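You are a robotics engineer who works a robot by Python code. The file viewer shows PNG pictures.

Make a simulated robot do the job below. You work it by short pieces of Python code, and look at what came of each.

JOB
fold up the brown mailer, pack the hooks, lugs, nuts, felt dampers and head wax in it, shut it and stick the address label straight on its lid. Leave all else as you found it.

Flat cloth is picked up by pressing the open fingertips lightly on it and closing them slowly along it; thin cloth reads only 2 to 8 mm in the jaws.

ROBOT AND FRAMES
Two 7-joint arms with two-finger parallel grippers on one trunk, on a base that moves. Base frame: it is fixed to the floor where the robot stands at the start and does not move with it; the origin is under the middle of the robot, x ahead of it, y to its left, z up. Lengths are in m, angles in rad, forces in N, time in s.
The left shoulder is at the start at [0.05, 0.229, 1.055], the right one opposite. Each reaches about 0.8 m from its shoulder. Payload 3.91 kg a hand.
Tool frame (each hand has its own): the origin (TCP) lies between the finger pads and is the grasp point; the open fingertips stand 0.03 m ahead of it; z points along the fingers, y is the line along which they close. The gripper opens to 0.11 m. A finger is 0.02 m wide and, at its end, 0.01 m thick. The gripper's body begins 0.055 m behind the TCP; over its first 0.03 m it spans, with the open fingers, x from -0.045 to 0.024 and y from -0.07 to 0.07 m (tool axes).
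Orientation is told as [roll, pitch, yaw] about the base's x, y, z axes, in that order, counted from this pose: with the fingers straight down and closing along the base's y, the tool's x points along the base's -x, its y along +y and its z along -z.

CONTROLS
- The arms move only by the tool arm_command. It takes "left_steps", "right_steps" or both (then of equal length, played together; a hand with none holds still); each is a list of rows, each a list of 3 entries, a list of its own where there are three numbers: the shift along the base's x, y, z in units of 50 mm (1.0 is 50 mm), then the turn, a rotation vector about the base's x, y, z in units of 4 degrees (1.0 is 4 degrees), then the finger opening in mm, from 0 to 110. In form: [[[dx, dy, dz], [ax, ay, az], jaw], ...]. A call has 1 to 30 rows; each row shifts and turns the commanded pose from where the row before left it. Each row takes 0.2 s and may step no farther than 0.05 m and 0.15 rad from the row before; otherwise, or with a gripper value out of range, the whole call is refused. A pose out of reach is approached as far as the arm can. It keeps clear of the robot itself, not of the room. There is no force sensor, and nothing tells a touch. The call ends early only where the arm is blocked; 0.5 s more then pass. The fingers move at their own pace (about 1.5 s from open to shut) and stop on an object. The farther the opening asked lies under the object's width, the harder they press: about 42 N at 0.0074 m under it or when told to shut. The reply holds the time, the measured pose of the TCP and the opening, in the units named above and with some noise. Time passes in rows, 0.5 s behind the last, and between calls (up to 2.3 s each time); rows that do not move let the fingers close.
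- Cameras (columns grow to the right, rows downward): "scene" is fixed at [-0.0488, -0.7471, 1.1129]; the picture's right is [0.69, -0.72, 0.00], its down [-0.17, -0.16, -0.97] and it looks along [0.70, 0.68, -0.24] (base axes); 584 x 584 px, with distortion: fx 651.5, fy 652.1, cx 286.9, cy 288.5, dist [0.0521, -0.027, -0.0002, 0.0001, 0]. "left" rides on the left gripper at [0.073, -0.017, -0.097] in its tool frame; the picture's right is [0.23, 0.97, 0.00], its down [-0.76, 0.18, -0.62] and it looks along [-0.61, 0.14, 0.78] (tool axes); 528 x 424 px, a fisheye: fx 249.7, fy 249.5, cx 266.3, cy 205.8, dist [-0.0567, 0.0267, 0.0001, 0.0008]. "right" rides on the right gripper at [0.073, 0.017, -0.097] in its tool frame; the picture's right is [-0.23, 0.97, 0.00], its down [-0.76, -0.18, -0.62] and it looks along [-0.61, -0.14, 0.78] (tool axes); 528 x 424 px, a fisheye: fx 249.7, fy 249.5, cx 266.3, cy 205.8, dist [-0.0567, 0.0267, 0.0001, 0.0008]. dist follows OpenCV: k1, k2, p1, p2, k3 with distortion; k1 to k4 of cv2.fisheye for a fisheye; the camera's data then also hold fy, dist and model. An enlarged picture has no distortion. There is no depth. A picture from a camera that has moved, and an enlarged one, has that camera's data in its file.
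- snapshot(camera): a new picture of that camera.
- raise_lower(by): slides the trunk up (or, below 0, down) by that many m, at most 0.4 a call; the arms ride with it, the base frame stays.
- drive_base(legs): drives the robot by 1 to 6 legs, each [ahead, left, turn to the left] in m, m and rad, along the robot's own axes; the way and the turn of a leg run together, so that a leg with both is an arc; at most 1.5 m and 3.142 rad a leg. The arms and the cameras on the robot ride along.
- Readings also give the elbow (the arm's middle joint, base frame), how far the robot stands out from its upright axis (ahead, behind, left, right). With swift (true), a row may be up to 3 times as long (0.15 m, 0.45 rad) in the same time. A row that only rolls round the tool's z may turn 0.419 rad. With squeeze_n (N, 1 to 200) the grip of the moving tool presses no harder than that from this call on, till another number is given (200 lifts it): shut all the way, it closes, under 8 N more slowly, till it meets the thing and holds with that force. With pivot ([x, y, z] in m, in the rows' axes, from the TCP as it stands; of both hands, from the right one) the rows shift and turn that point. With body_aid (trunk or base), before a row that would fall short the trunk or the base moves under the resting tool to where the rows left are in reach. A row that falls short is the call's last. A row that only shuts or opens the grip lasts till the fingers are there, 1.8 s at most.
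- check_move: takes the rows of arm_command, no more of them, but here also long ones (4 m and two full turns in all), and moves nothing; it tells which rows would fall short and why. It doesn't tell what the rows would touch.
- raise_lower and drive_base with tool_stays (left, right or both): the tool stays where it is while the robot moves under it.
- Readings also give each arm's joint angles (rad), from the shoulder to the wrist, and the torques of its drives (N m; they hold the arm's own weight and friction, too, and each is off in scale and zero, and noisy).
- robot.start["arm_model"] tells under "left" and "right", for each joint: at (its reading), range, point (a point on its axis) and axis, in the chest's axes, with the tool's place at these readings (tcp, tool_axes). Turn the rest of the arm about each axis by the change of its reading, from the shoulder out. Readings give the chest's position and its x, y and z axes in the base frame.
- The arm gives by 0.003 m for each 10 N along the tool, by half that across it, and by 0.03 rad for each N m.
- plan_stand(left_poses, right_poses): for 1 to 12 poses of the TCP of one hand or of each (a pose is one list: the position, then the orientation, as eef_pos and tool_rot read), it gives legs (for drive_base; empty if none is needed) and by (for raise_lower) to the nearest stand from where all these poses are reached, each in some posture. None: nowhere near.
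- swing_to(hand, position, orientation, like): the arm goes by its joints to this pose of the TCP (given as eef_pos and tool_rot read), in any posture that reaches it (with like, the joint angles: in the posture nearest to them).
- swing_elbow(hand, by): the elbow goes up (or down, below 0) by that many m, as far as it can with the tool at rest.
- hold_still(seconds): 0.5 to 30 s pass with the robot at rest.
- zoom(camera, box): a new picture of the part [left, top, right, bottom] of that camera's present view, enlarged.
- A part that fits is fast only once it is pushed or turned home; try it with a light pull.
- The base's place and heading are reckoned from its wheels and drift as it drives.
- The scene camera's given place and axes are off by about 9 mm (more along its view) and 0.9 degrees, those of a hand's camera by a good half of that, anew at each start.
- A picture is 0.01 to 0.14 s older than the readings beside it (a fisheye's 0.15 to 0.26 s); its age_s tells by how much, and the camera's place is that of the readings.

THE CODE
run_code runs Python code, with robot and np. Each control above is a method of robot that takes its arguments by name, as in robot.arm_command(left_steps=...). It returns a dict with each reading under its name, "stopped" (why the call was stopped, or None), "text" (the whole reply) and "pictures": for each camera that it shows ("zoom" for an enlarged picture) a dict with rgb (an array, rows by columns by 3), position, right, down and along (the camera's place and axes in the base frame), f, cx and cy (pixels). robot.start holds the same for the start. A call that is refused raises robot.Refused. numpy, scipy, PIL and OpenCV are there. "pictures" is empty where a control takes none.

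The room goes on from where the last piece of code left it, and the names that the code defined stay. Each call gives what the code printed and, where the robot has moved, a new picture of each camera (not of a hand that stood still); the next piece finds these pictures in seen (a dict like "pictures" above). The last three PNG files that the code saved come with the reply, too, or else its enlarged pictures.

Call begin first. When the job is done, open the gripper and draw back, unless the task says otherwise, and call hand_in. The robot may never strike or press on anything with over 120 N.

Request:
begin()

```text
The code runs in /workdir/runs/start0.
time_s: 0.0
left_eef_pos: [0.465, 0.1223, 0.981]
left_tool_rot: [0.0, 0.001, -0.001]
left_finger_gap: 0.1099
left_joint angles: [1.501, 0.494, -1.101, 1.648, 1.539, -2.011, 1.133]
left_joint torques: [15.02, -0.25, 6.67, -2.08, 0.28, -0.04, 0.06]
left_elbow: [0.329, 0.361, 1.0437]
right_eef_pos: [0.2986, -0.4894, 1.0057]
right_tool_rot: [0.0, 0.001, 0.001]
right_finger_gap: 0.1101
right_joint angles: [0.724, 1.88, -0.452, 1.902, 1.89, -1.766, 0.19]
right_joint torques: [2.97, 9.32, 6.66, -0.75, 0.03, -0.03, 0.22]
right_elbow: [0.007, -0.5272, 1.1322]
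trunk travel left (down, up): [-0.275, 0.228]
robot x, y, heading: [-0.0012, -0.0003, 0.001]
stands out: [0.51, 0.295, 0.431, 0.588]
chest position: [-0.0003, -0.0009, 1.0551]
chest axes: [[1.0, 0.0, 0.0], [0.0, 1.0, 0.0], [0.0, 0.0, 1.0]]
at 0 s; pictures: scene, right, left
```

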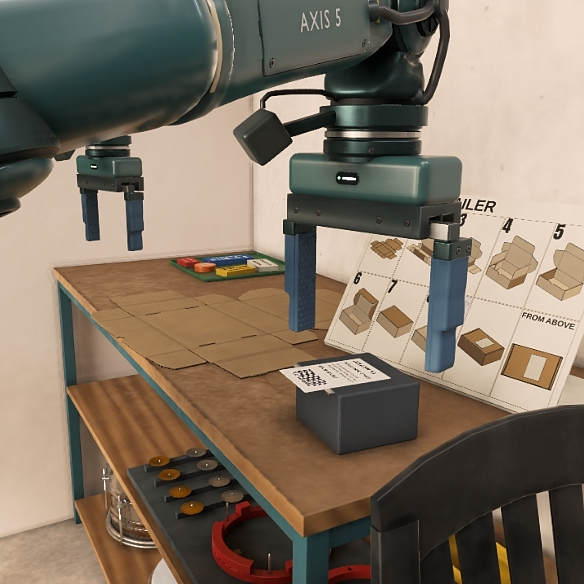

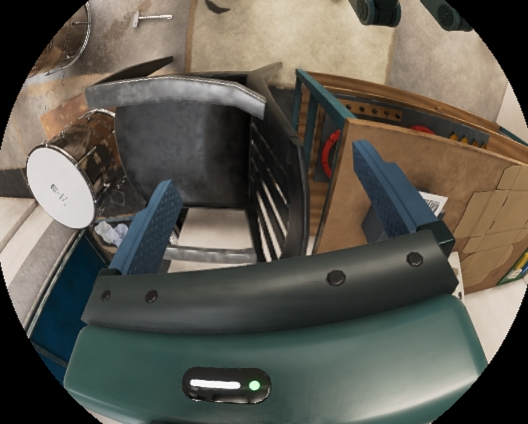

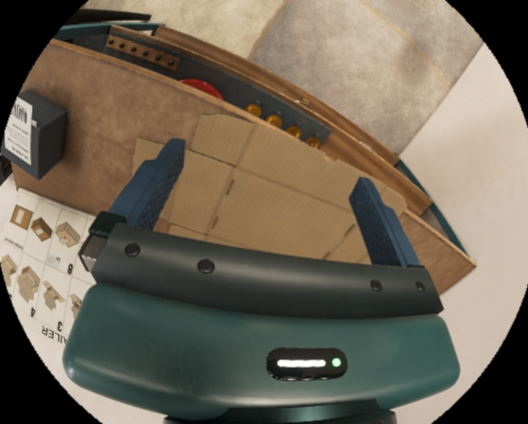

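```python
import json, time
from PIL import Image
print(robot.start.keys())
print(robot.start['arm_model'])
def save(p,name):
    Image.fromarray(np.asarray(p['rgb']).astype(np.uint8)).save(name)
r=robot.zoom(camera='scene',box=[320,180,584,444]); save(r['pictures']['zoom'],'z1.png'); print(r['pictures']['zoom']['rgb'].shape, r['text'])
r=robot.zoom(camera='scene',box=[70,200,350,480]); save(r['pictures']['zoom'],'z2.png')
r=robot.zoom(camera='scene',box=[160,210,290,340]); save(r['pictures']['zoom'],'z3.png')
print({k:v for k,v in r['pictures']['zoom'].items() if k!='rgb'})
print({k:v for k,v in robot.start['pictures']['left'].items() if k!='rgb'})
```

```text
dict_keys(['stopped', 'text', 'time_s', 'left_eef_pos', 'left_tool_rot', 'left_finger_gap', 'left_joint angles', 'left_joint torques', 'left_elbow', 'right_eef_pos', 'right_tool_rot', 'right_finger_gap', 'right_joint angles', 'right_joint torques', 'right_elbow', 'trunk travel left (down, up)', 'robot x, y, heading', 'stands out', 'chest position', 'chest axes', 'pictures', 'arm_model'])
{'left': {'at': [1.50063, 0.4934, -1.1013, 1.64829, 1.53868, -2.00992, 1.13307], 'range': [[-1.15192, 2.96706], [-0.40143, 2.56563], [-2.56563, 2.56563], [0.03491, 2.51327], [-2.86234, 2.86234], [-2.00713, 2.00713], [-3.00197, 3.00197]], 'point': [[0.05, 0.1646, 0.0], [0.05, 0.229, 0.0], [0.1317, 0.273, -0.0057], [0.3314, 0.3601, -0.0107], [0.3865, 0.2896, 0.0295], [0.4648, 0.1224, 0.1163], [0.4648, 0.1224, 0.0613]], 'axis': [[0.0, -1.0, 0.0], [0.0702, 0.0, 0.9975], [-0.8786, -0.4736, 0.0618], [0.1512, -0.3985, -0.9046], [-0.3837, 0.8197, -0.4252], [-0.9057, -0.4239, 0.0], [0.0, 0.0, 1.0]], 'slides': [False, False, False, False, False, False, False], 'tcp': [0.4648, 0.1224, -0.0737], 'tool_axes': [[-1.0, 0.0, 0.0], [0.0, 1.0, 0.0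], [0.0, 0.0, -1.0]]}, 'right': {'at': [0.72414, 1.87885, -0.45291, 1.90276, 1.88932, -1.76558, 0.19059], 'range': [[-1.15192, 2.96706], [-0.40143, 2.56563], [-2.56563, 2.56563], [0.03491, 2.51327], [-2.86234, 2.86234], [-2.00713, 2.00713], [-3.00197, 3.00197]], 'point': [[0.05, -0.1646, 0.0], [0.05, -0.229, 0.0], [0.0313, -0.3176, 0.0211], [0.0067, -0.5271, 0.0761], [0.1016, -0.5282, 0.1008], [0.2981, -0.4904, 0.1404], [0.2981, -0.4904, 0.0854]], 'axis': [[0.0, -1.0, 0.0], [-0.7491, 0.0, -0.6625], [-0.2009, -0.9529, 0.2272], [-0.2399, 0.2727, 0.9317], [0.9634, 0.1851, 0.1939], [0.1887, -0.982, -0.0001], [0.0004, 0.0002, -1.0]], 'slides': [False, False, False, False, False, False, False], 'tcp': [0.2982, -0.4904, -0.0496], 'tool_axes': [[-1.0, 0.0007, -0.0004], [0.0007, 1.0, 0.0002], [0.0004, 0.0002, -1.0]]}}
(584, 584, 3) 2.22 times; it has an f, cx and cy of its own
{'position': array([-0.0488, -0.7471,  1.1129]), 'right': array([ 0.6949, -0.7191,  0.    ]), 'down': array([-0.1692, -0.1636, -0.9719]), 'along': array([ 0.6989,  0.6754, -0.2353]), 'f': 2930.4, 'cx': 569.9, 'cy': 352.5, 'age_s': 0.04}
{'position': array([0.3909, 0.1049, 1.0788]), 'right': array([-0.2275,  0.9737,  0.0011]), 'down': array([0.7622, 0.1774, 0.6225]), 'along': array([ 0.606 ,  0.1425, -0.7826]), 'f': 249.7, 'cx': 266.3, 'cy': 205.8, 'fy': 249.5, 'dist': array([-0.0567,  0.0267,  0.0001,  0.0008]), 'model': 'fisheye', 'age_s': 0.204}
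at 0 s; pictures: z1.png, z2.png, z3.png
```

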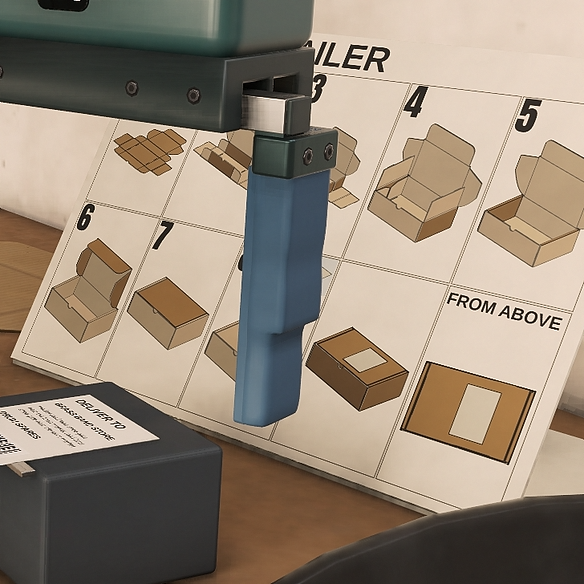

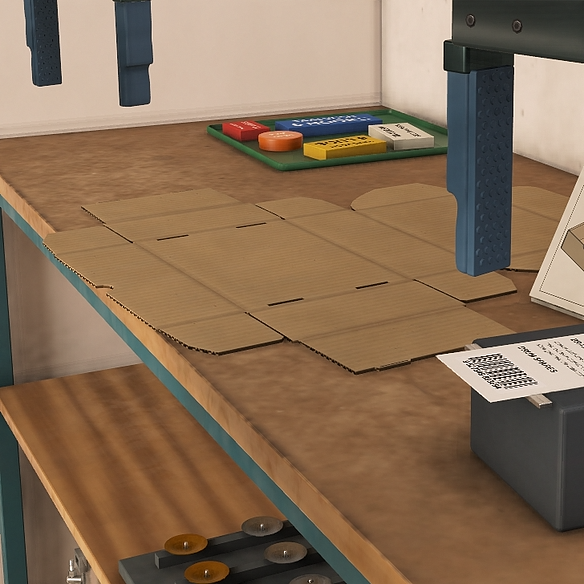

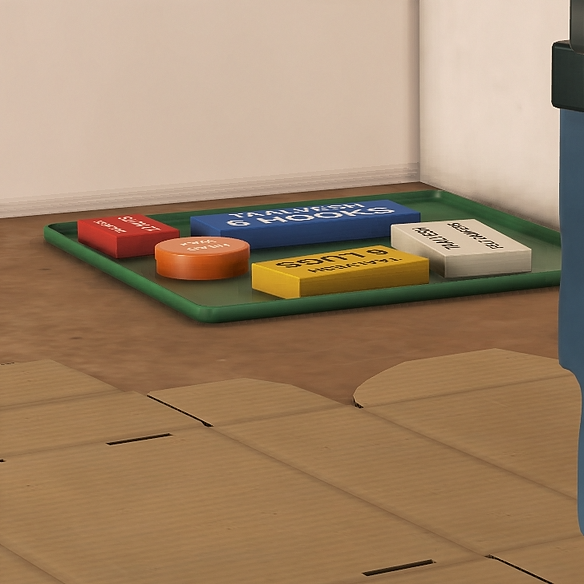

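```python
import cv2
from scipy.spatial.transform import Rotation as Rot
R0=np.diag([-1.,1,-1])
def rpy2R(rpy): return Rot.from_euler('xyz',rpy).as_matrix()@R0
def R2rpy(R): return Rot.from_matrix(R@R0.T).as_euler('xyz')
S={'last':robot.start}
def upd(r):
    if 'left_eef_pos' in r: S['last']=r
    return r
def pose(h):
    r=S['last']; return np.array(r[h+'_eef_pos']), rpy2R(r[h+'_tool_rot'])
def gap(h): return S['last'][h+'_finger_gap']
JAW={'left':110,'right':110}
def st():
    r=S['last']
    for h in ('left','right'):
        print(h,np.round(r[h+'_eef_pos'],4),np.round(np.degrees(r[h+'_tool_rot']),1),'gap',r[h+'_finger_gap'],'q',r[h+'_joint angles'])
    print('t',r['time_s'],'stopped',r['stopped'],'chest',r['chest position'])
def rows_between(p0,Ra,p1,Rb,jaw,n):
    d=(np.array(p1)-p0)/n/0.05
    rv=Rot.from_matrix(Rb@Ra.T).as_rotvec()/n/np.radians(4)
    return [[list(map(float,d)),list(map(float,rv)),float(jaw)] for _ in range(n)]
def nrows(p0,Ra,p1,Rb,v,w):
    return max(1,int(np.ceil(max(np.linalg.norm(np.array(p1)-p0)/v,np.linalg.norm(Rot.from_matrix(Rb@Ra.T).as_rotvec())/w)-1e-9)))
def go(h,p=None,R=None,jaw=None,v=0.03,w=0.12,**kw):
    p0,Ra=pose(h)
    if p is None:p=p0
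    if R is None:R=Ra
    if jaw is not None: JAW[h]=jaw
    rows=rows_between(p0,Ra,p,R,JAW[h],nrows(p0,Ra,p,R,v,w))
    for i in range(0,len(rows),30):
        r=upd(robot.arm_command(**{h+'_steps':rows[i:i+30]},**kw))
        if r['stopped']: print('STOPPED',r['stopped']); break
    return r
print(robot.start['text'])
r=go('right',[0.30,-0.42,1.15])
print(r['text']); print(r['pictures'].keys())
r=robot.zoom(camera='scene',box=[320,180,584,444]); save(r['pictures']['zoom'],'z1.png')
r=robot.zoom(camera='scene',box=[350,200,480,330]); save(r['pictures']['zoom'],'z2.png')
r=robot.zoom(camera='scene',box=[460,200,584,324]); save(r['pictures']['zoom'],'z3.png')
```

```text
time_s: 0.0
left_eef_pos: [0.465, 0.1223, 0.981]
left_tool_rot: [0.0, 0.001, -0.001]
left_finger_gap: 0.1099
left_joint angles: [1.501, 0.494, -1.101, 1.648, 1.539, -2.011, 1.133]
left_joint torques: [15.02, -0.25, 6.67, -2.08, 0.28, -0.04, 0.06]
left_elbow: [0.329, 0.361, 1.0437]
right_eef_pos: [0.2986, -0.4894, 1.0057]
right_tool_rot: [0.0, 0.001, 0.001]
right_finger_gap: 0.1101
right_joint angles: [0.724, 1.88, -0.452, 1.902, 1.89, -1.766, 0.19]
right_joint torques: [2.97, 9.32, 6.66, -0.75, 0.03, -0.03, 0.22]
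right_elbow: [0.007, -0.5272, 1.1322]
trunk travel left (down, up): [-0.275, 0.228]
robot x, y, heading: [-0.0012, -0.0003, 0.001]
stands out: [0.51, 0.295, 0.431, 0.588]
chest position: [-0.0003, -0.0009, 1.0551]
chest axes: [[1.0, 0.0, 0.0], [0.0, 1.0, 0.0], [0.0, 0.0, 1.0]]
time_s: 1.7
left_eef_pos: [0.465, 0.1222, 0.981]
left_tool_rot: [0.0, 0.001, -0.001]
left_finger_gap: 0.1099
left_joint angles: [1.501, 0.492, -1.101, 1.648, 1.539, -2.011, 1.133]
left_joint torques: [14.92, -0.25, 6.61, -2.14, 0.33, 0.02, 0.01]
left_elbow: [0.329, 0.361, 1.0437]
right_eef_pos: [0.2981, -0.421, 1.1493]
right_tool_rot: [0.0, 0.001, 0.001]
right_finger_gap: 0.1101
right_joint angles: [0.265, 2.218, 0.162, 1.74, 2.297, -1.855, 0.243]
right_joint torques: [3.74, 9.04, 5.23, -2.3, 0.03, 0.01, 0.27]
right_elbow: [0.0199, -0.4772, 1.2405]
right joints allow a turn about the tool's z of: [2.967, -3.316]
trunk travel left (down, up): [-0.275, 0.228]
robot x, y, heading: [-0.0012, -0.0003, 0.001]
stands out: [0.51, 0.295, 0.431, 0.543]
chest position: [-0.0003, -0.001, 1.0547]
chest axes: [[1.0, 0.0, 0.0], [0.0, 1.0, 0.0001], [0.0, -0.0001, 1.0]]
dict_keys([])
at 2 s; pictures: scene, right, z1.png, z2.png, z3.png
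```

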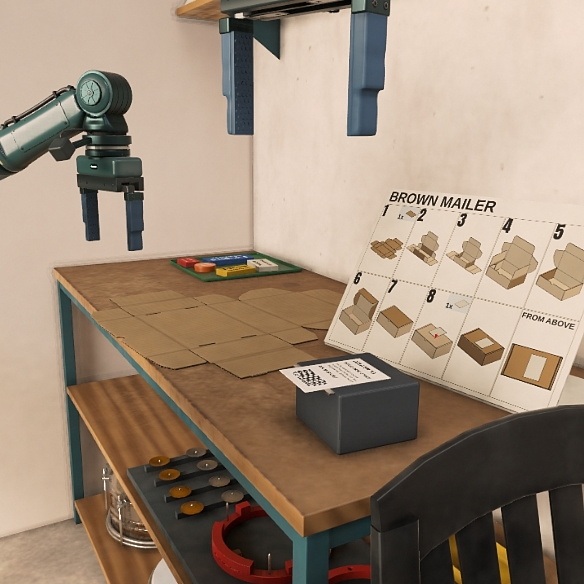

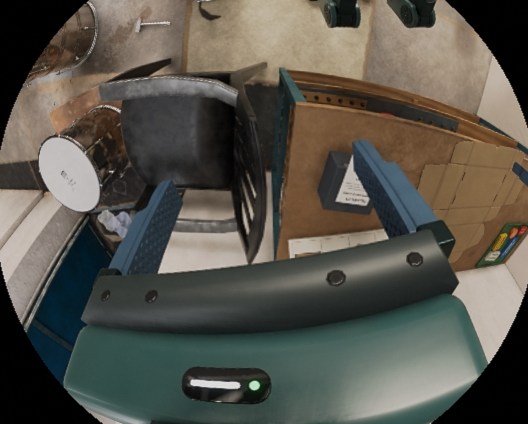

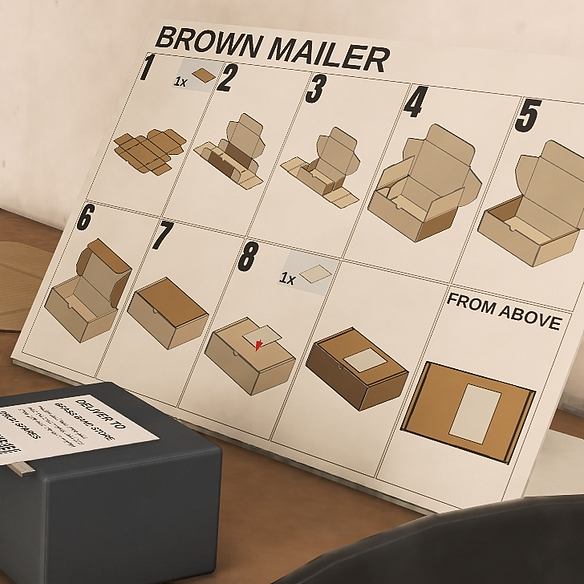

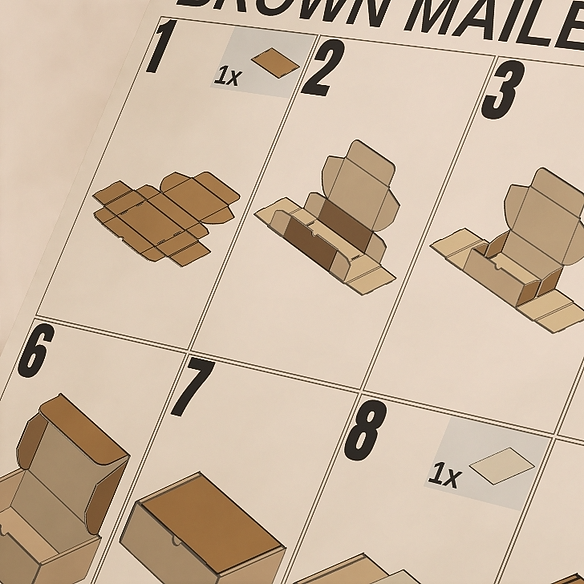

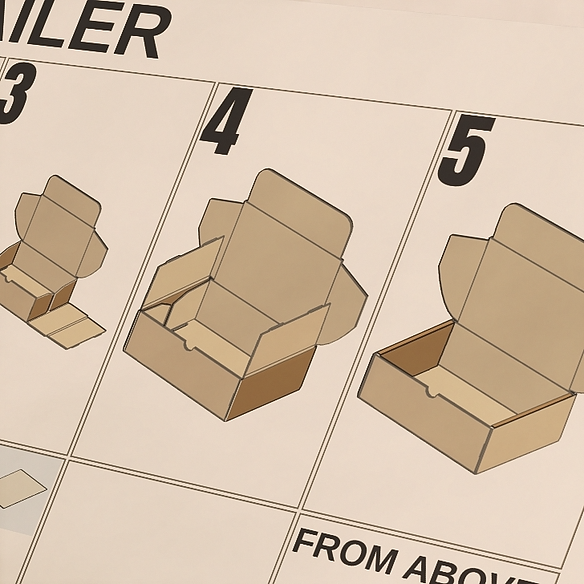

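```python
def zm(cam,box,name=None):
    r=robot.zoom(camera=cam,box=box); p=r['pictures']['zoom']
    if name: save(p,name)
    return p
a=[zm('scene',b)['rgb'] for b in ([365,215,445,295],[425,215,505,295],[330,270,420,360],[405,290,505,390])]
Image.fromarray(np.vstack([np.hstack(a[:2]),np.hstack(a[2:])])).save('z1.png')
a=[zm('scene',b)['rgb'] for b in ([490,305,584,399],[270,320,430,480],[80,260,220,400],[210,250,350,390])]
Image.fromarray(np.vstack([np.hstack(a[:2]),np.hstack(a[2:])])).save('z2.png')
```

```text
at 2 s; pictures: z1.png, z2.png
```

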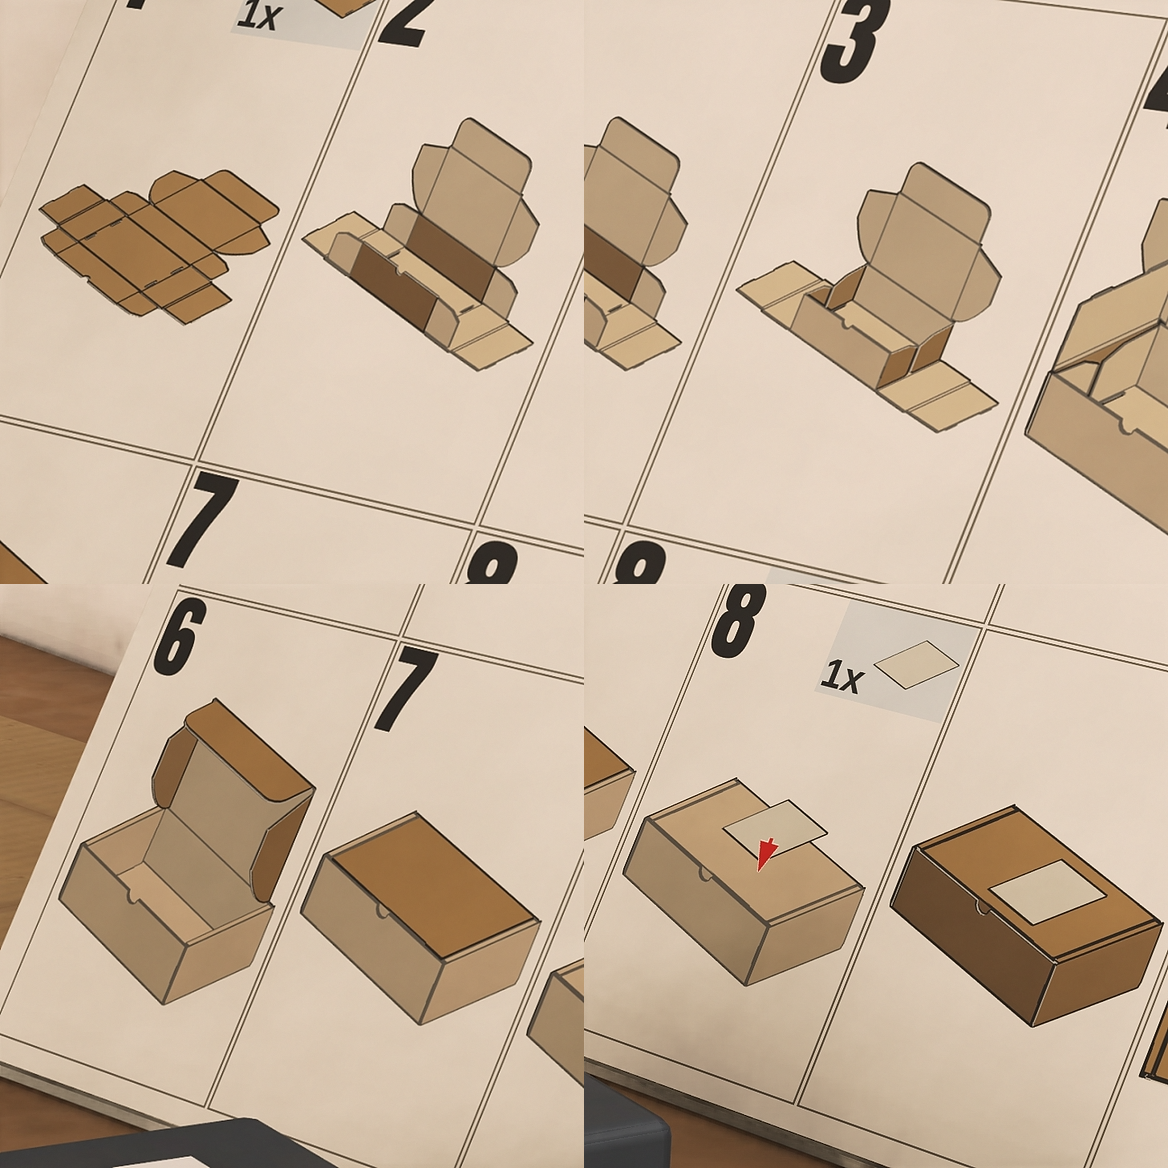

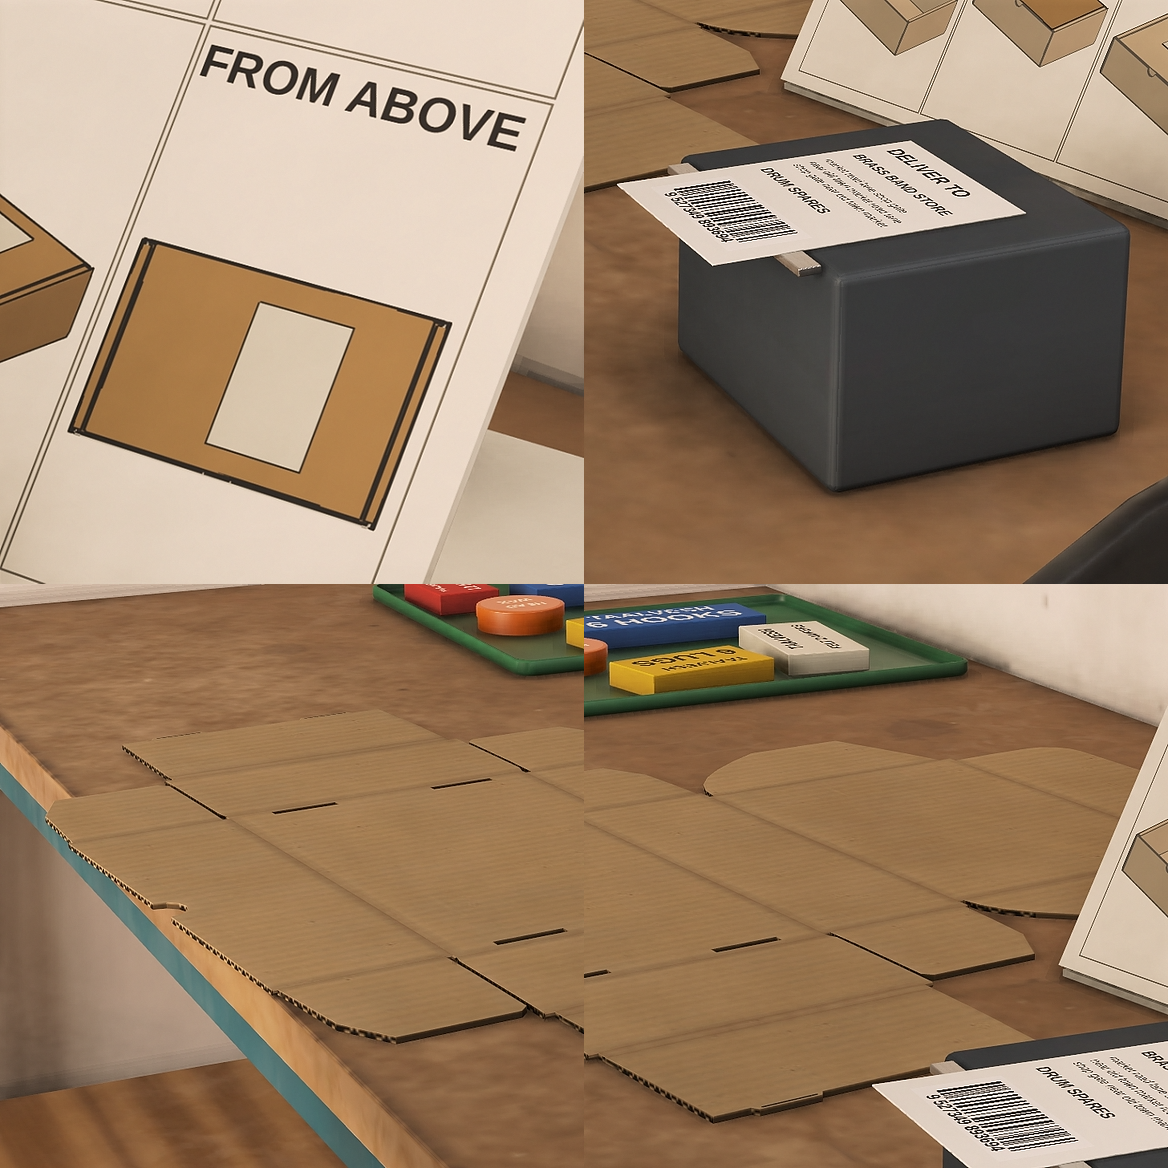

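```python
def cam_axes(p): return np.array([p['right'],p['down'],p['along']],float)
SC=dict(robot.start['pictures']['scene']); print({k:v for k,v in SC.items() if k!='rgb'})
def proj(p,X):
    X=np.atleast_2d(np.array(X,float)); Xc=(X-p['position'])@cam_axes(p).T
    fx=p['f']; fy=p.get('fy',fx)
    if p.get('model')=='fisheye':
        r=np.hypot(Xc[:,0],Xc[:,1]); th=np.arctan2(r,Xc[:,2]); k=p['dist']
        td=th*(1+k[0]*th**2+k[1]*th**4+k[2]*th**6+k[3]*th**8); s=td/np.maximum(r,1e-12)
        return np.c_[fx*Xc[:,0]*s+p['cx'],fy*Xc[:,1]*s+p['cy']]
    x=Xc[:,0]/Xc[:,2]; y=Xc[:,1]/Xc[:,2]
    if 'dist' in p and p['dist'] is not None:
        k=p['dist']; r2=x*x+y*y; c=1+k[0]*r2+k[1]*r2**2+k[4]*r2**3
        x,y=x*c+2*k[2]*x*y+k[3]*(r2+2*x*x),y*c+k[2]*(r2+2*y*y)+2*k[3]*x*y
    return np.c_[fx*x+p['cx'],fy*y+p['cy']]
def ray(p,uv):
    uv=np.atleast_2d(np.array(uv,float)); fx=p['f']; fy=p.get('fy',fx)
    x=(uv[:,0]-p['cx'])/fx; y=(uv[:,1]-p['cy'])/fy
    if p.get('model')=='fisheye':
        td=np.hypot(x,y); th=td.copy(); k=p['dist']
        for _ in range(20): th=td/(1+k[0]*th**2+k[1]*th**4+k[2]*th**6+k[3]*th**8)
        s=np.sin(th)/np.maximum(td,1e-12); d=np.c_[x*s,y*s,np.cos(th)]
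    else:
        if 'dist' in p and p['dist'] is not None:
            k=p['dist']; x0,y0=x.copy(),y.copy()
            for _ in range(20):
                r2=x*x+y*y; c=1+k[0]*r2+k[1]*r2**2+k[4]*r2**3; x=x0/c; y=y0/c
        d=np.c_[x,y,np.ones_like(x)]; d/=np.linalg.norm(d,axis=1)[:,None]
    return d@cam_axes(p)
def onz(p,uv,z):
    d=ray(p,uv); t=(z-p['position'][2])/d[:,2]; return p['position']+d*t[:,None]
def tri(obs):
    A=np.zeros((3,3)); b=np.zeros(3)
    for p,uv in obs:
        d=ray(p,uv)[0]; M=np.eye(3)-np.outer(d,d); A+=M; b+=M@p['position']
    X=np.linalg.solve(A,b); return X,[np.round(proj(p,X)[0]-uv,1) for p,uv in obs]
def snap(cam):
    r=robot.snapshot(camera=cam); p=dict(r['pictures'][cam])
    if cam!='scene': p['tcp'],p['R']=pose(cam)
    return p
def ortho(p,z,xr,yr,res=0.001):
    # picture: up = +x, left = +y
    xs=np.arange(xr[1],xr[0],-res); ys=np.arange(yr[1],yr[0],-res)
    X,Y=np.meshgrid(xs,ys,indexing='ij'); uv=proj(p,np.c_[X.ravel(),Y.ravel(),np.full(X.size,z)]).astype(np.float32)
    return cv2.remap(np.asarray(p['rgb']).astype(np.uint8),uv[:,0].reshape(X.shape),uv[:,1].reshape(X.shape),cv2.INTER_CUBIC)
V={}
r=go('left',[0.47,0.10,1.12],rpy2R([0,-0.35,0])); st()
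V['l1']=snap('left')
r=go('right',[0.42,-0.22,1.10],rpy2R([0,-0.35,0])); st()
V['r1']=snap('right')
print(robot.snapshot(camera='left')['text'])
```

```text
{'position': array([-0.0488, -0.7471,  1.1129]), 'right': array([ 0.6949, -0.7191,  0.    ]), 'down': array([-0.1692, -0.1636, -0.9719]), 'along': array([ 0.6989,  0.6754, -0.2353]), 'f': 651.5, 'cx': 286.9, 'cy': 288.5, 'fy': 652.1, 'dist': array([ 0.0521, -0.027 , -0.0002,  0.0001,  0.    ]), 'model': 'radial', 'age_s': 0.04}
left [0.4699 0.0985 1.1194] [  0.1 -20.1   0.1] gap 0.1099 q [2.032, 0.49, -1.379, 1.625, 1.684, -1.81, 1.159]
right [ 0.2982 -0.421   1.149 ] [0.  0.1 0.1] gap 0.1101 q [0.267, 2.217, 0.161, 1.74, 2.297, -1.855, 0.243]
t 3.3 stopped None chest [-0.0002, -0.0008, 1.0546]
left [0.4701 0.0986 1.1197] [  0.1 -20.1   0.1] gap 0.1099 q [2.03, 0.49, -1.379, 1.625, 1.682, -1.81, 1.159]
right [ 0.4218 -0.2205  1.1031] [  0.1 -19.9  -0.3] gap 0.1101 q [-0.332, 2.402, 0.787, 1.927, 2.133, -1.3, 0.855]
t 5.5 stopped None chest [-0.0005, -0.001, 1.0553]
taken
at 5 s; pictures: scene, right, left
```

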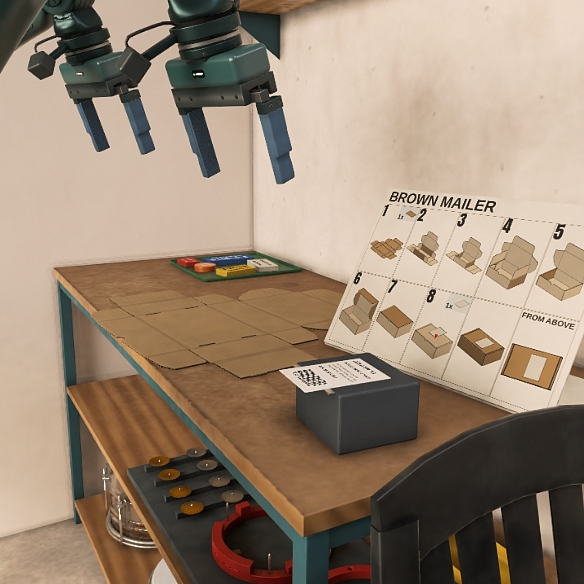

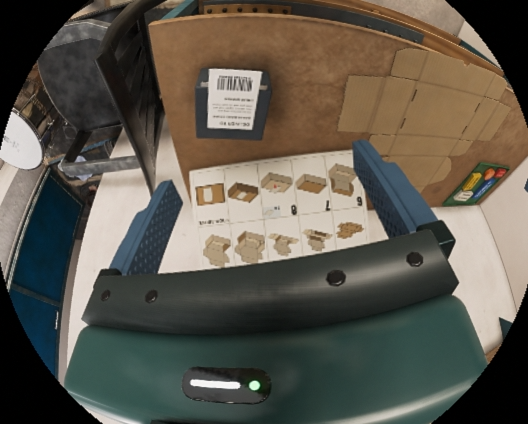

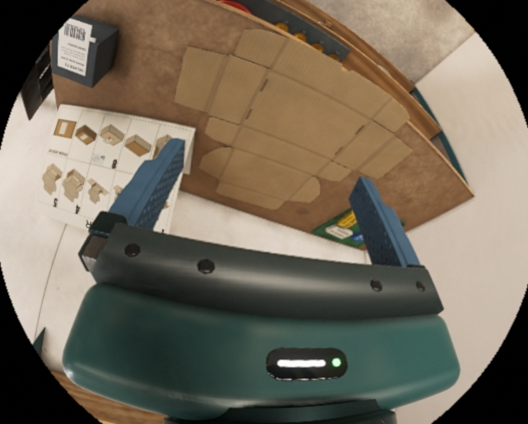

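```python
V['s0']=snap('scene')
def gray(a): return cv2.cvtColor(a,cv2.COLOR_RGB2GRAY).astype(np.float32)
def hp(a):
    g=gray(a); return cv2.GaussianBlur(g,(0,0),1.5)-cv2.GaussianBlur(g,(0,0),6)
for z in np.arange(0.70,0.86,0.01):
    a=hp(ortho(V['l1'],z,(0.33,0.62),(-0.12,0.25),0.002)); b=hp(ortho(V['r1'],z,(0.33,0.62),(-0.12,0.25),0.002)); c=hp(ortho(V['s0'],z,(0.33,0.62),(-0.12,0.25),0.002))
    print(round(z,3),np.round(np.corrcoef([a.ravel(),b.ravel(),c.ravel()])[np.triu_indices(3,1)],2))
pz=zm('left',[150,0,430,280],'z1.png'); V['l1z']=pz
print({k:v for k,v in pz.items() if k!='rgb'},pz['rgb'].shape)
```

```text
0.7 [ 0.05  0.01 -0.09]
0.71 [ 0.03 -0.03 -0.07]
0.72 [ 0.01 -0.07  0.03]
0.73 [-0.   -0.06  0.12]
0.74 [-0.    0.05  0.12]
0.75 [0.  0.1 0.1]
0.76 [-0.01  0.08  0.04]
0.77 [-0.02 -0.05  0.04]
0.78 [-0.02 -0.1   0.1 ]
0.79 [-0.   -0.03  0.22]
0.8 [ 0.01 -0.01  0.12]
0.81 [ 0.02 -0.03 -0.  ]
0.82 [ 0.02 -0.04  0.05]
0.83 [ 0.01 -0.01  0.06]
0.84 [ 0.02 -0.02 -0.  ]
0.85 [ 0.03 -0.03  0.01]
0.86 [ 0.02 -0.02  0.  ]
{'position': array([0.3669, 0.0822, 1.1867]), 'right': array([-0.2168,  0.9731, -0.0777]), 'down': array([0.5006, 0.1792, 0.8469]), 'along': array([ 0.8381,  0.1448, -0.526 ]), 'f': 277.7, 'cx': 201.4, 'cy': 417.1, 'age_s': 0.213} (528, 528, 3)
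at 5 s; pictures: z1.png
```

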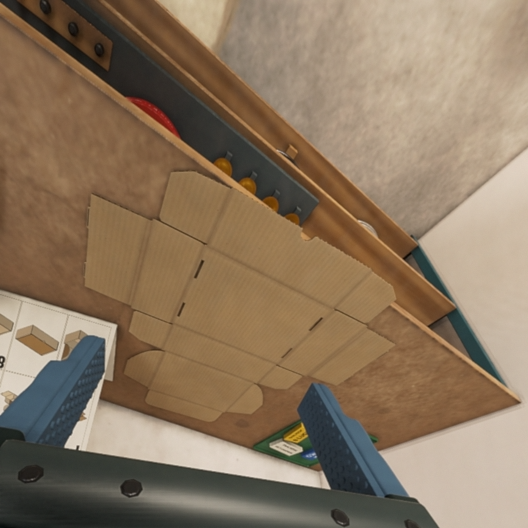

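```python
print(tri([(V['l1z'],(91,195)),(V['r1'],(349,75)),(V['s0'],(241,378))]))
print(tri([(V['l1z'],(85,287)),(V['r1'],(338,130))]))
print(tri([(V['l1z'],(521,403)),(V['s0'],(53,268))]))
print(tri([(V['r1'],(149,22)),(V['s0'],(304,516))]))
```

```text
(array([ 0.56376672, -0.06128107,  0.75357644]), [array([-0.6,  2.7]), array([ 0.3, -2. ]), array([ 0.8, -0.3])])
(array([ 0.71069469, -0.0888188 ,  0.75185656]), [array([-0.5,  2.1]), array([-0.1, -1.6])])
(array([0.7447159 , 0.90292435, 0.753578  ]), [array([-5.4,  1.3]), array([-3.6, -0.1])])
(array([ 0.36282445, -0.37334224,  0.75600429]), [array([ 0.2, -0.6]), array([ 1. , -0.4])])
at 5 s; pictures: none, as the robot has not moved
```

```python
from PIL import ImageDraw
def gridimg(a,xr,yr,res,step=0.05):
    im=Image.fromarray(a); d=ImageDraw.Draw(im,'RGBA')
    for x in np.arange(np.ceil(xr[0]/step)*step,xr[1],step):
        v=(xr[1]-x)/res; d.line([(0,v),(a.shape[1],v)],fill=(0,255,255,70)); d.text((2,v-11),'%.2f'%x,fill=(255,255,0,255))
    for y in np.arange(np.ceil(yr[0]/step)*step,yr[1],step):
        u=(yr[1]-y)/res; d.line([(u,0),(u,a.shape[0])],fill=(0,255,255,70)); d.text((u+2,2),'%.2f'%y,fill=(255,255,0,255))
    return im
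def og(p,z,xr,yr,res=0.001,name=None,step=0.05):
    im=gridimg(ortho(p,z,xr,yr,res),xr,yr,res,step)
    if name: im.save(name)
    return im
og(V['l1'],0.754,(0.3,1.3),(-0.45,0.95),0.00125,'z1.png',0.1)
og(V['r1'],0.754,(0.3,1.3),(-0.45,0.95),0.00125,'z2.png',0.1)
og(V['s0'],0.754,(0.3,1.3),(-0.45,0.95),0.00125,'z3.png',0.1)
```

```text
at 5 s; pictures: z1.png, z2.png, z3.png
```

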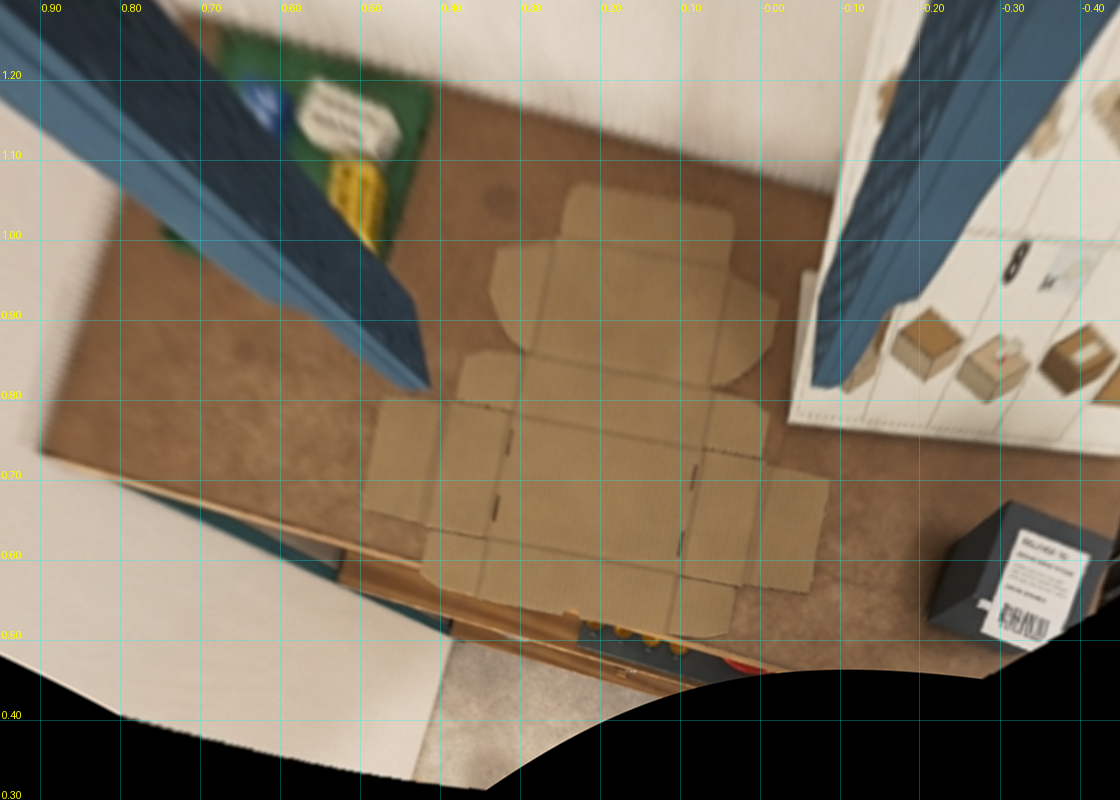

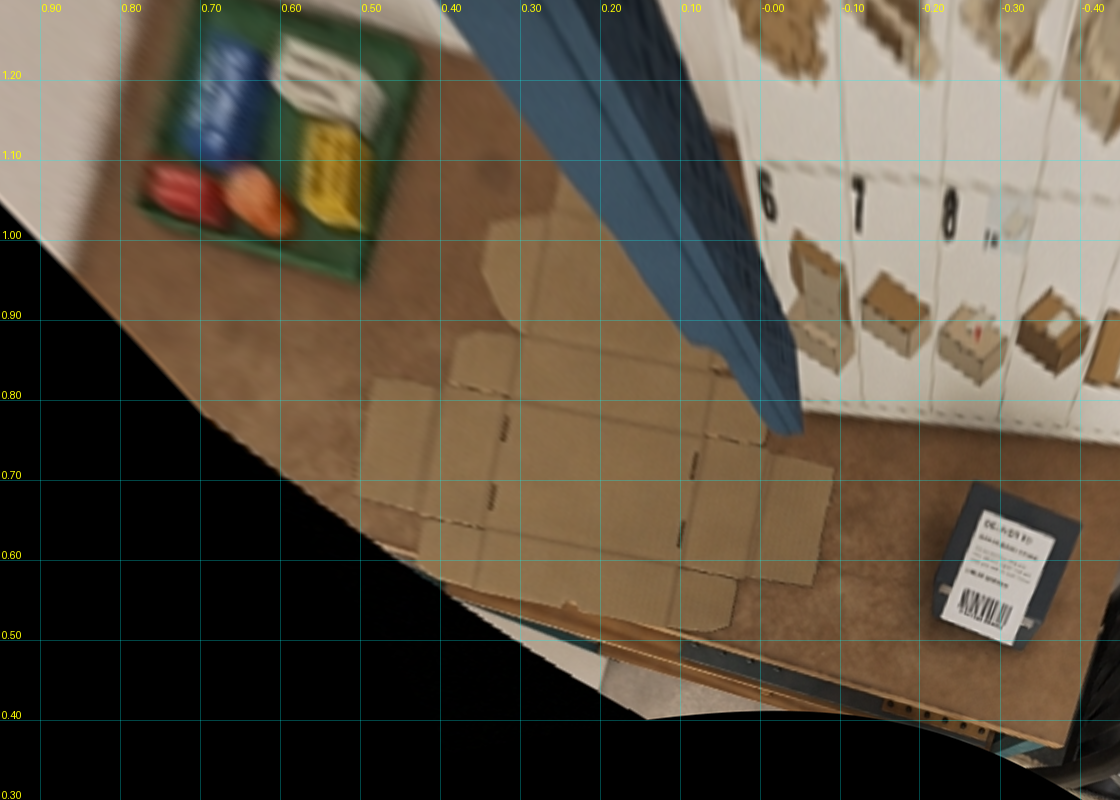

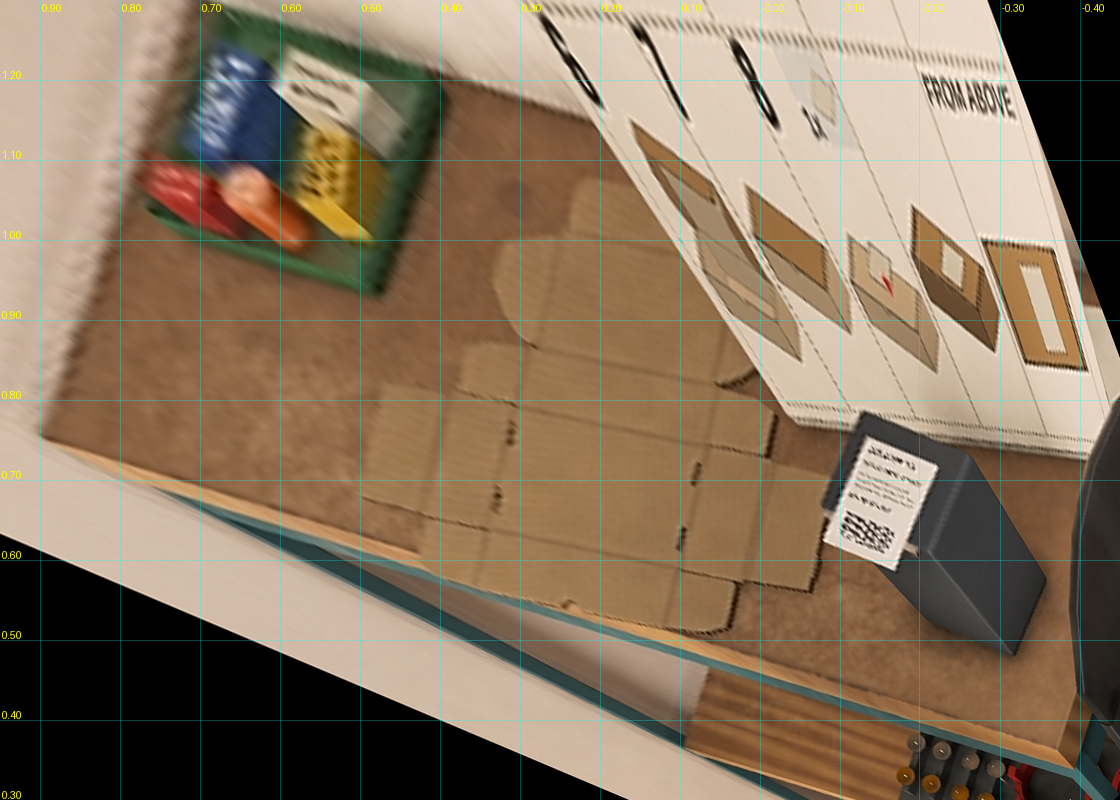

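```python
r=go('right',[0.33,-0.20,1.05],rpy2R([0,0.35,0])); st()
V['r2']=snap('right')
print(r['stands out'])
print(robot.plan_stand(left_poses=[[0.69,0.30,0.79,0,0,-0.2],[0.8,0.3,0.79,0,0,-0.2]],right_poses=[[0.69,0.1,0.79,0,0,-0.2],[0.8,0.1,0.79,0,0,-0.2]])['text'])
og(V['r2'],0.1,(-0.3,0.8),(-0.6,0.6),0.002,'z1.png',0.1)
```

```text
left [0.4704 0.0989 1.1194] [  0.1 -20.1   0.1] gap 0.1099 q [2.032, 0.49, -1.377, 1.623, 1.682, -1.81, 1.157]
right [ 0.3291 -0.1983  1.0484] [ 0.2 20.   0.1] gap 0.1101 q [-0.578, 2.419, 0.894, 1.909, 2.52, -1.665, 0.885]
t 7.1 stopped None chest [0.0004, -0.0003, 1.0545]
[0.491, 0.295, 0.423, 0.495]
legs: [[0.225, 0.3, 0.0]]
by: -0.1
at 7 s; pictures: scene, right, z1.png
```

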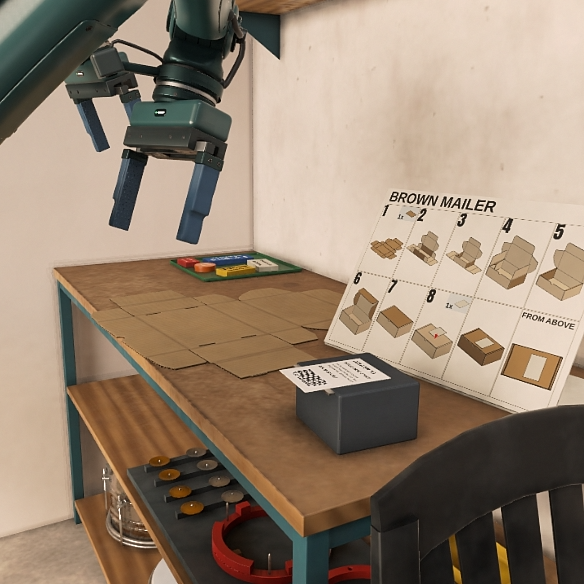

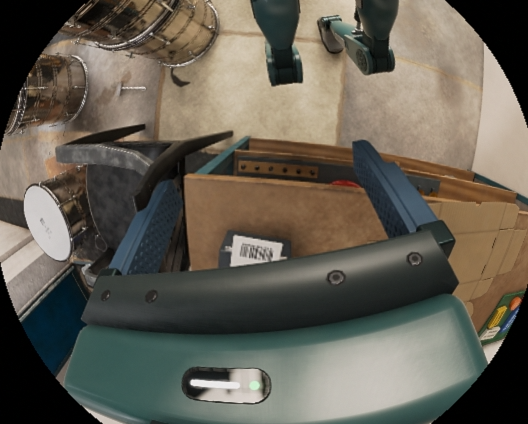

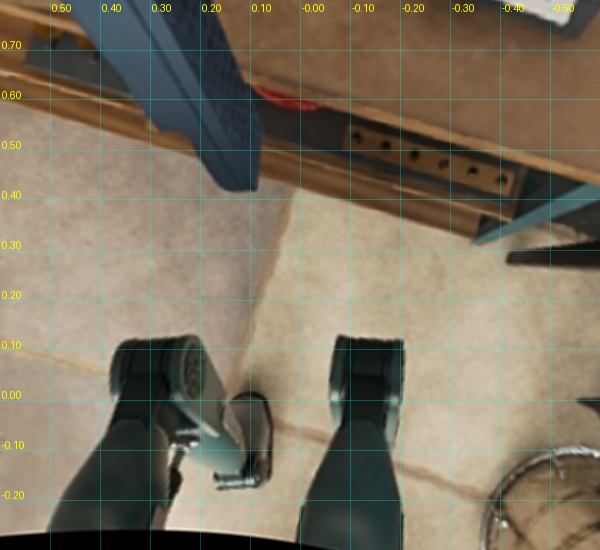

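```python
go('right',[0.36,-0.18,1.08],rpy2R([0,-0.2,0]))
go('left',[0.36,0.18,1.08],rpy2R([0,-0.2,0]))
r=upd(robot.drive_base(legs=[[0.10,0.387,0],[0,0,-0.291],[0.135,0,0]]))
print(r['text'])
```

```text
time_s: 16.0
left_eef_pos: [0.6184, 0.4208, 1.0802]
left_tool_rot: [-0.002, -0.202, -0.269]
left_finger_gap: 0.1099
left_joint angles: [2.084, 0.859, -1.393, 2.066, 1.957, -1.827, 1.279]
left_joint torques: [10.38, -1.51, 5.82, -5.32, 0.11, 0.07, 0.0]
left_elbow: [0.5756, 0.7157, 1.1646]
right_eef_pos: [0.523, 0.0723, 1.0792]
right_tool_rot: [-0.006, -0.203, -0.272]
right_finger_gap: 0.1101
right_joint angles: [-0.45, 2.367, 1.025, 2.063, 2.187, -1.445, 1.065]
right_joint torques: [6.93, 3.29, 5.19, -3.13, -0.15, 0.09, 0.23]
right_elbow: [0.2638, -0.1184, 1.2605]
trunk travel left (down, up): [-0.275, 0.228]
robot x, y, heading: [0.2262, 0.3434, -0.272]
stands out: [0.393, 0.295, 0.514, 0.503]
chest position: [0.2242, 0.3432, 1.0547]
chest axes: [[0.9632, -0.2689, -0.0004], [0.2689, 0.9632, 0.0], [0.0004, -0.0001, 1.0]]
at 16 s; pictures: scene, right, left
```

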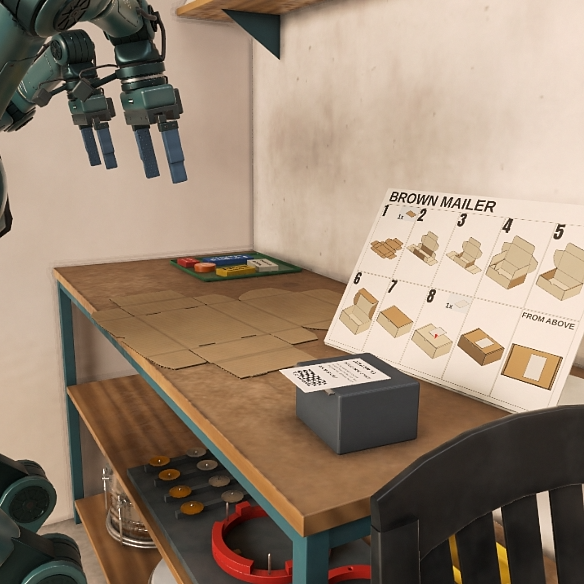

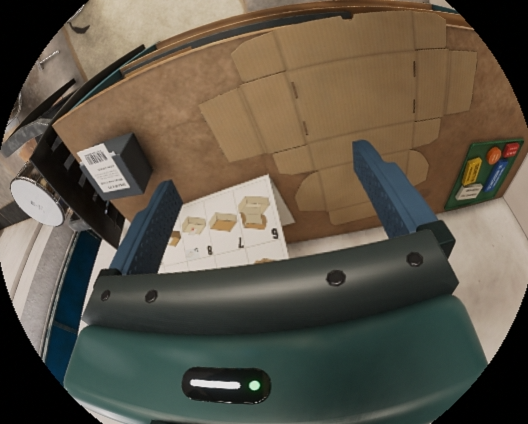

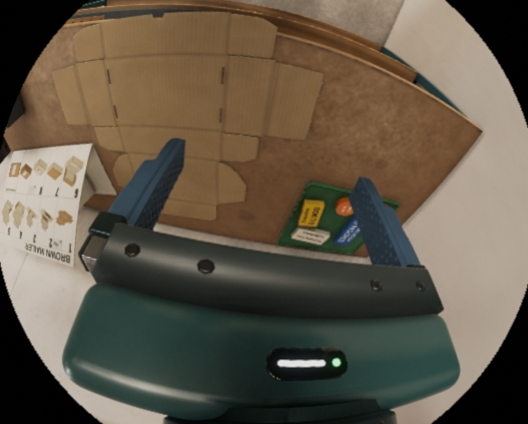

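```python
FR={'O':np.array([0.550,0.252,0.0]),'psi':-0.285}
def Rz(a): return Rot.from_euler('z',a).as_matrix()
def Rx(a): return Rot.from_euler('x',a).as_matrix()
def Ry(a): return Rot.from_euler('y',a).as_matrix()
def w2t(p): return Rz(-FR['psi'])@(np.array(p,float)-FR['O'])
def t2w(p): return Rz(FR['psi'])@np.array(p,float)+FR['O']
D=np.radians
def ori(roll=0,pitch=0,yaw=0): return rpy2R(D([roll,pitch,yaw]))
def pose(h):
    r=S['last']; return w2t(r[h+'_eef_pos']), Rz(-FR['psi'])@rpy2R(r[h+'_tool_rot'])
def st(hs=('left','right')):
    r=S['last']
    for h in hs:
        p,R=pose(h); print(h,np.round(p,4),np.round(np.degrees(R2rpy(R)),1),'gap',r[h+'_finger_gap'],'q',np.round(r[h+'_joint angles'],2),'el',np.round(w2t(r[h+'_elbow']),2))
    print('t',r['time_s'],'stopped',r['stopped'],'chest',np.round(w2t(r['chest position']),4))
def mkrow(p0,Ra,p1,Rb,jaw):
    Q=Rz(FR['psi'])
    return [list(map(float,Q@(np.array(p1)-p0)/0.05)),list(map(float,Q@Rot.from_matrix(Rb@Ra.T).as_rotvec()/D(4))),float(jaw)]
def interp(p0,Ra,p1,Rb,t):
    return p0+(np.array(p1)-p0)*t, Rot.from_rotvec(Rot.from_matrix(Rb@Ra.T).as_rotvec()*t).as_matrix()@Ra
def dens(h,wps,v=0.03,w=0.12,start=None):
    # wps: list of (p,R,jaw) ; returns dense list
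    p0,Ra=pose(h) if start is None else start[:2]; j=JAW[h] if start is None else start[2]; out=[]
    for wp in wps:
        p,R,jw=(list(wp)+[None,None])[:3]
        p=p0 if p is None else np.array(p,float); R=Ra if R is None else R; j=j if jw is None else jw
        n=nrows(p0,Ra,p,R,v,w)
        for i in range(1,n+1): out.append((*interp(p0,Ra,p,R,i/n),j))
        p0,Ra=p,R
    return out
def play(L=None,Rr=None,**kw):
    tr={h:t for h,t in (('left',L),('right',Rr)) if t}
    n=max(len(t) for t in tr.values())
    tr={h:list(t)+[t[-1]]*(n-len(t)) for h,t in tr.items()}
    for i in range(0,n,30):
        a={}
        for h,t in tr.items():
            p0,Ra=pose(h); rows=[]
            for p,R,j in t[i:i+30]:
                rows.append(mkrow(p0,Ra,p,R,j)); p0,Ra=p,R; JAW[h]=j
            a[h+'_steps']=rows
        r=upd(robot.arm_command(**a,**kw))
        if r['stopped']: print('STOPPED',r['stopped']); return r
    return r
def path(h,wps,v=0.03,w=0.12,**kw):
    t=dens(h,wps,v,w); return play(t,None,**kw) if h=='left' else play(None,t,**kw)
def go(h,p=None,R=None,jaw=None,v=0.03,w=0.12,**kw): return path(h,[(p,R,jaw)],v,w,**kw)
def chk(h,wps):
    p0,Ra=pose(h); rows=[]
    for wp in wps:
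        rows.append(mkrow(p0,Ra,wp[0],wp[1],JAW[h])); p0,Ra=np.array(wp[0]),wp[1]
    return robot.check_move(**{h+'_steps':rows})['text']
CAL={'left':np.zeros(6),'right':np.zeros(6),'scene':np.zeros(6)}
def fixcam(p,cam,cal=None):
    q=dict(p); c=CAL[cam] if cal is None else cal
    A=p['A0']; A2=(A.T@Rot.from_rotvec(c[3:]).as_matrix()).T
    q['position']=p['P0']+A.T@c[:3]; q['right'],q['down'],q['along']=A2
    return q
def prep(p,cam):
    p=dict(p); p['P0']=w2t(p['position']); p['A0']=(Rz(-FR['psi'])@cam_axes(p).T).T; p['cam']=cam
    if cam!='scene': p['tcp'],p['R']=pose(cam)
    return fixcam(p,cam)
def snap(cam): return prep(robot.snapshot(camera=cam)['pictures'][cam],cam)
def zm(cam,box,name=None):
    p=prep(robot.zoom(camera=cam,box=[int(b) for b in box])['pictures']['zoom'],cam)
    if name: save(p,name)
    return p
AM=robot.start['arm_model']
def chest():
    r=S['last']; return w2t(r['chest position']), Rz(-FR['psi'])@np.array(r['chest axes']).T
def fk(h,q,ch=None,full=False):
    m=AM[h]; R=np.eye(3); t=np.zeros(3); pts=[];axs=[]
    c,Cx=chest() if ch is None else ch
    for i in range(7):
        a=np.array(m['axis'][i]);a=a/np.linalg.norm(a); pt=np.array(m['point'][i])
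        pts.append(Cx@(R@pt+t)+c); axs.append(Cx@R@a)
        Ri=Rot.from_rotvec(a*(q[i]-m['at'][i])).as_matrix()
        t=R@(pt-Ri@pt)+t; R=R@Ri
    p=Cx@(R@np.array(m['tcp'])+t)+c; Rt=Cx@R@np.array(m['tool_axes']).T
    return (p,Rt,np.array(pts),np.array(axs)) if full else (p,Rt)
for h in ('left','right'):
    p,R=fk(h,S['last'][h+'_joint angles']); print(p,np.degrees(R2rpy(R)))
st()
CV={'left':[],'right':[]}
def grab(h):
    robot.hold_still(seconds=0.5)
    CV[h].append(snap(h))
grab('left');grab('right')
og(CV['left'][0],0.754,(-0.1,0.7),(-0.7,0.7),0.00125,'z1.png',0.1)
og(CV['right'][0],0.754,(-0.1,0.7),(-0.7,0.7),0.00125,'z2.png',0.1)
```

```text
[0.0179333 0.1808254 1.0804065] [ -0.05708063 -11.55538485   0.90700834]
[ 0.02410192 -0.17963784  1.08000497] [ -0.23048026 -11.69344034   0.91533611]
left [0.0182 0.1812 1.0802] [ -0.1 -11.6   0.9] gap 0.1099 q [ 2.08  0.86 -1.39  2.07  1.96 -1.83  1.28] el [-0.11  0.45  1.16]
right [ 0.0246 -0.18    1.0792] [ -0.3 -11.6   0.7] gap 0.1101 q [-0.45  2.37  1.02  2.06  2.19 -1.44  1.06] el [-0.17 -0.44  1.26]
t 16.0 stopped None chest [-0.3383 -0.0041  1.0547]
at 17 s; pictures: scene, z1.png, z2.png
```

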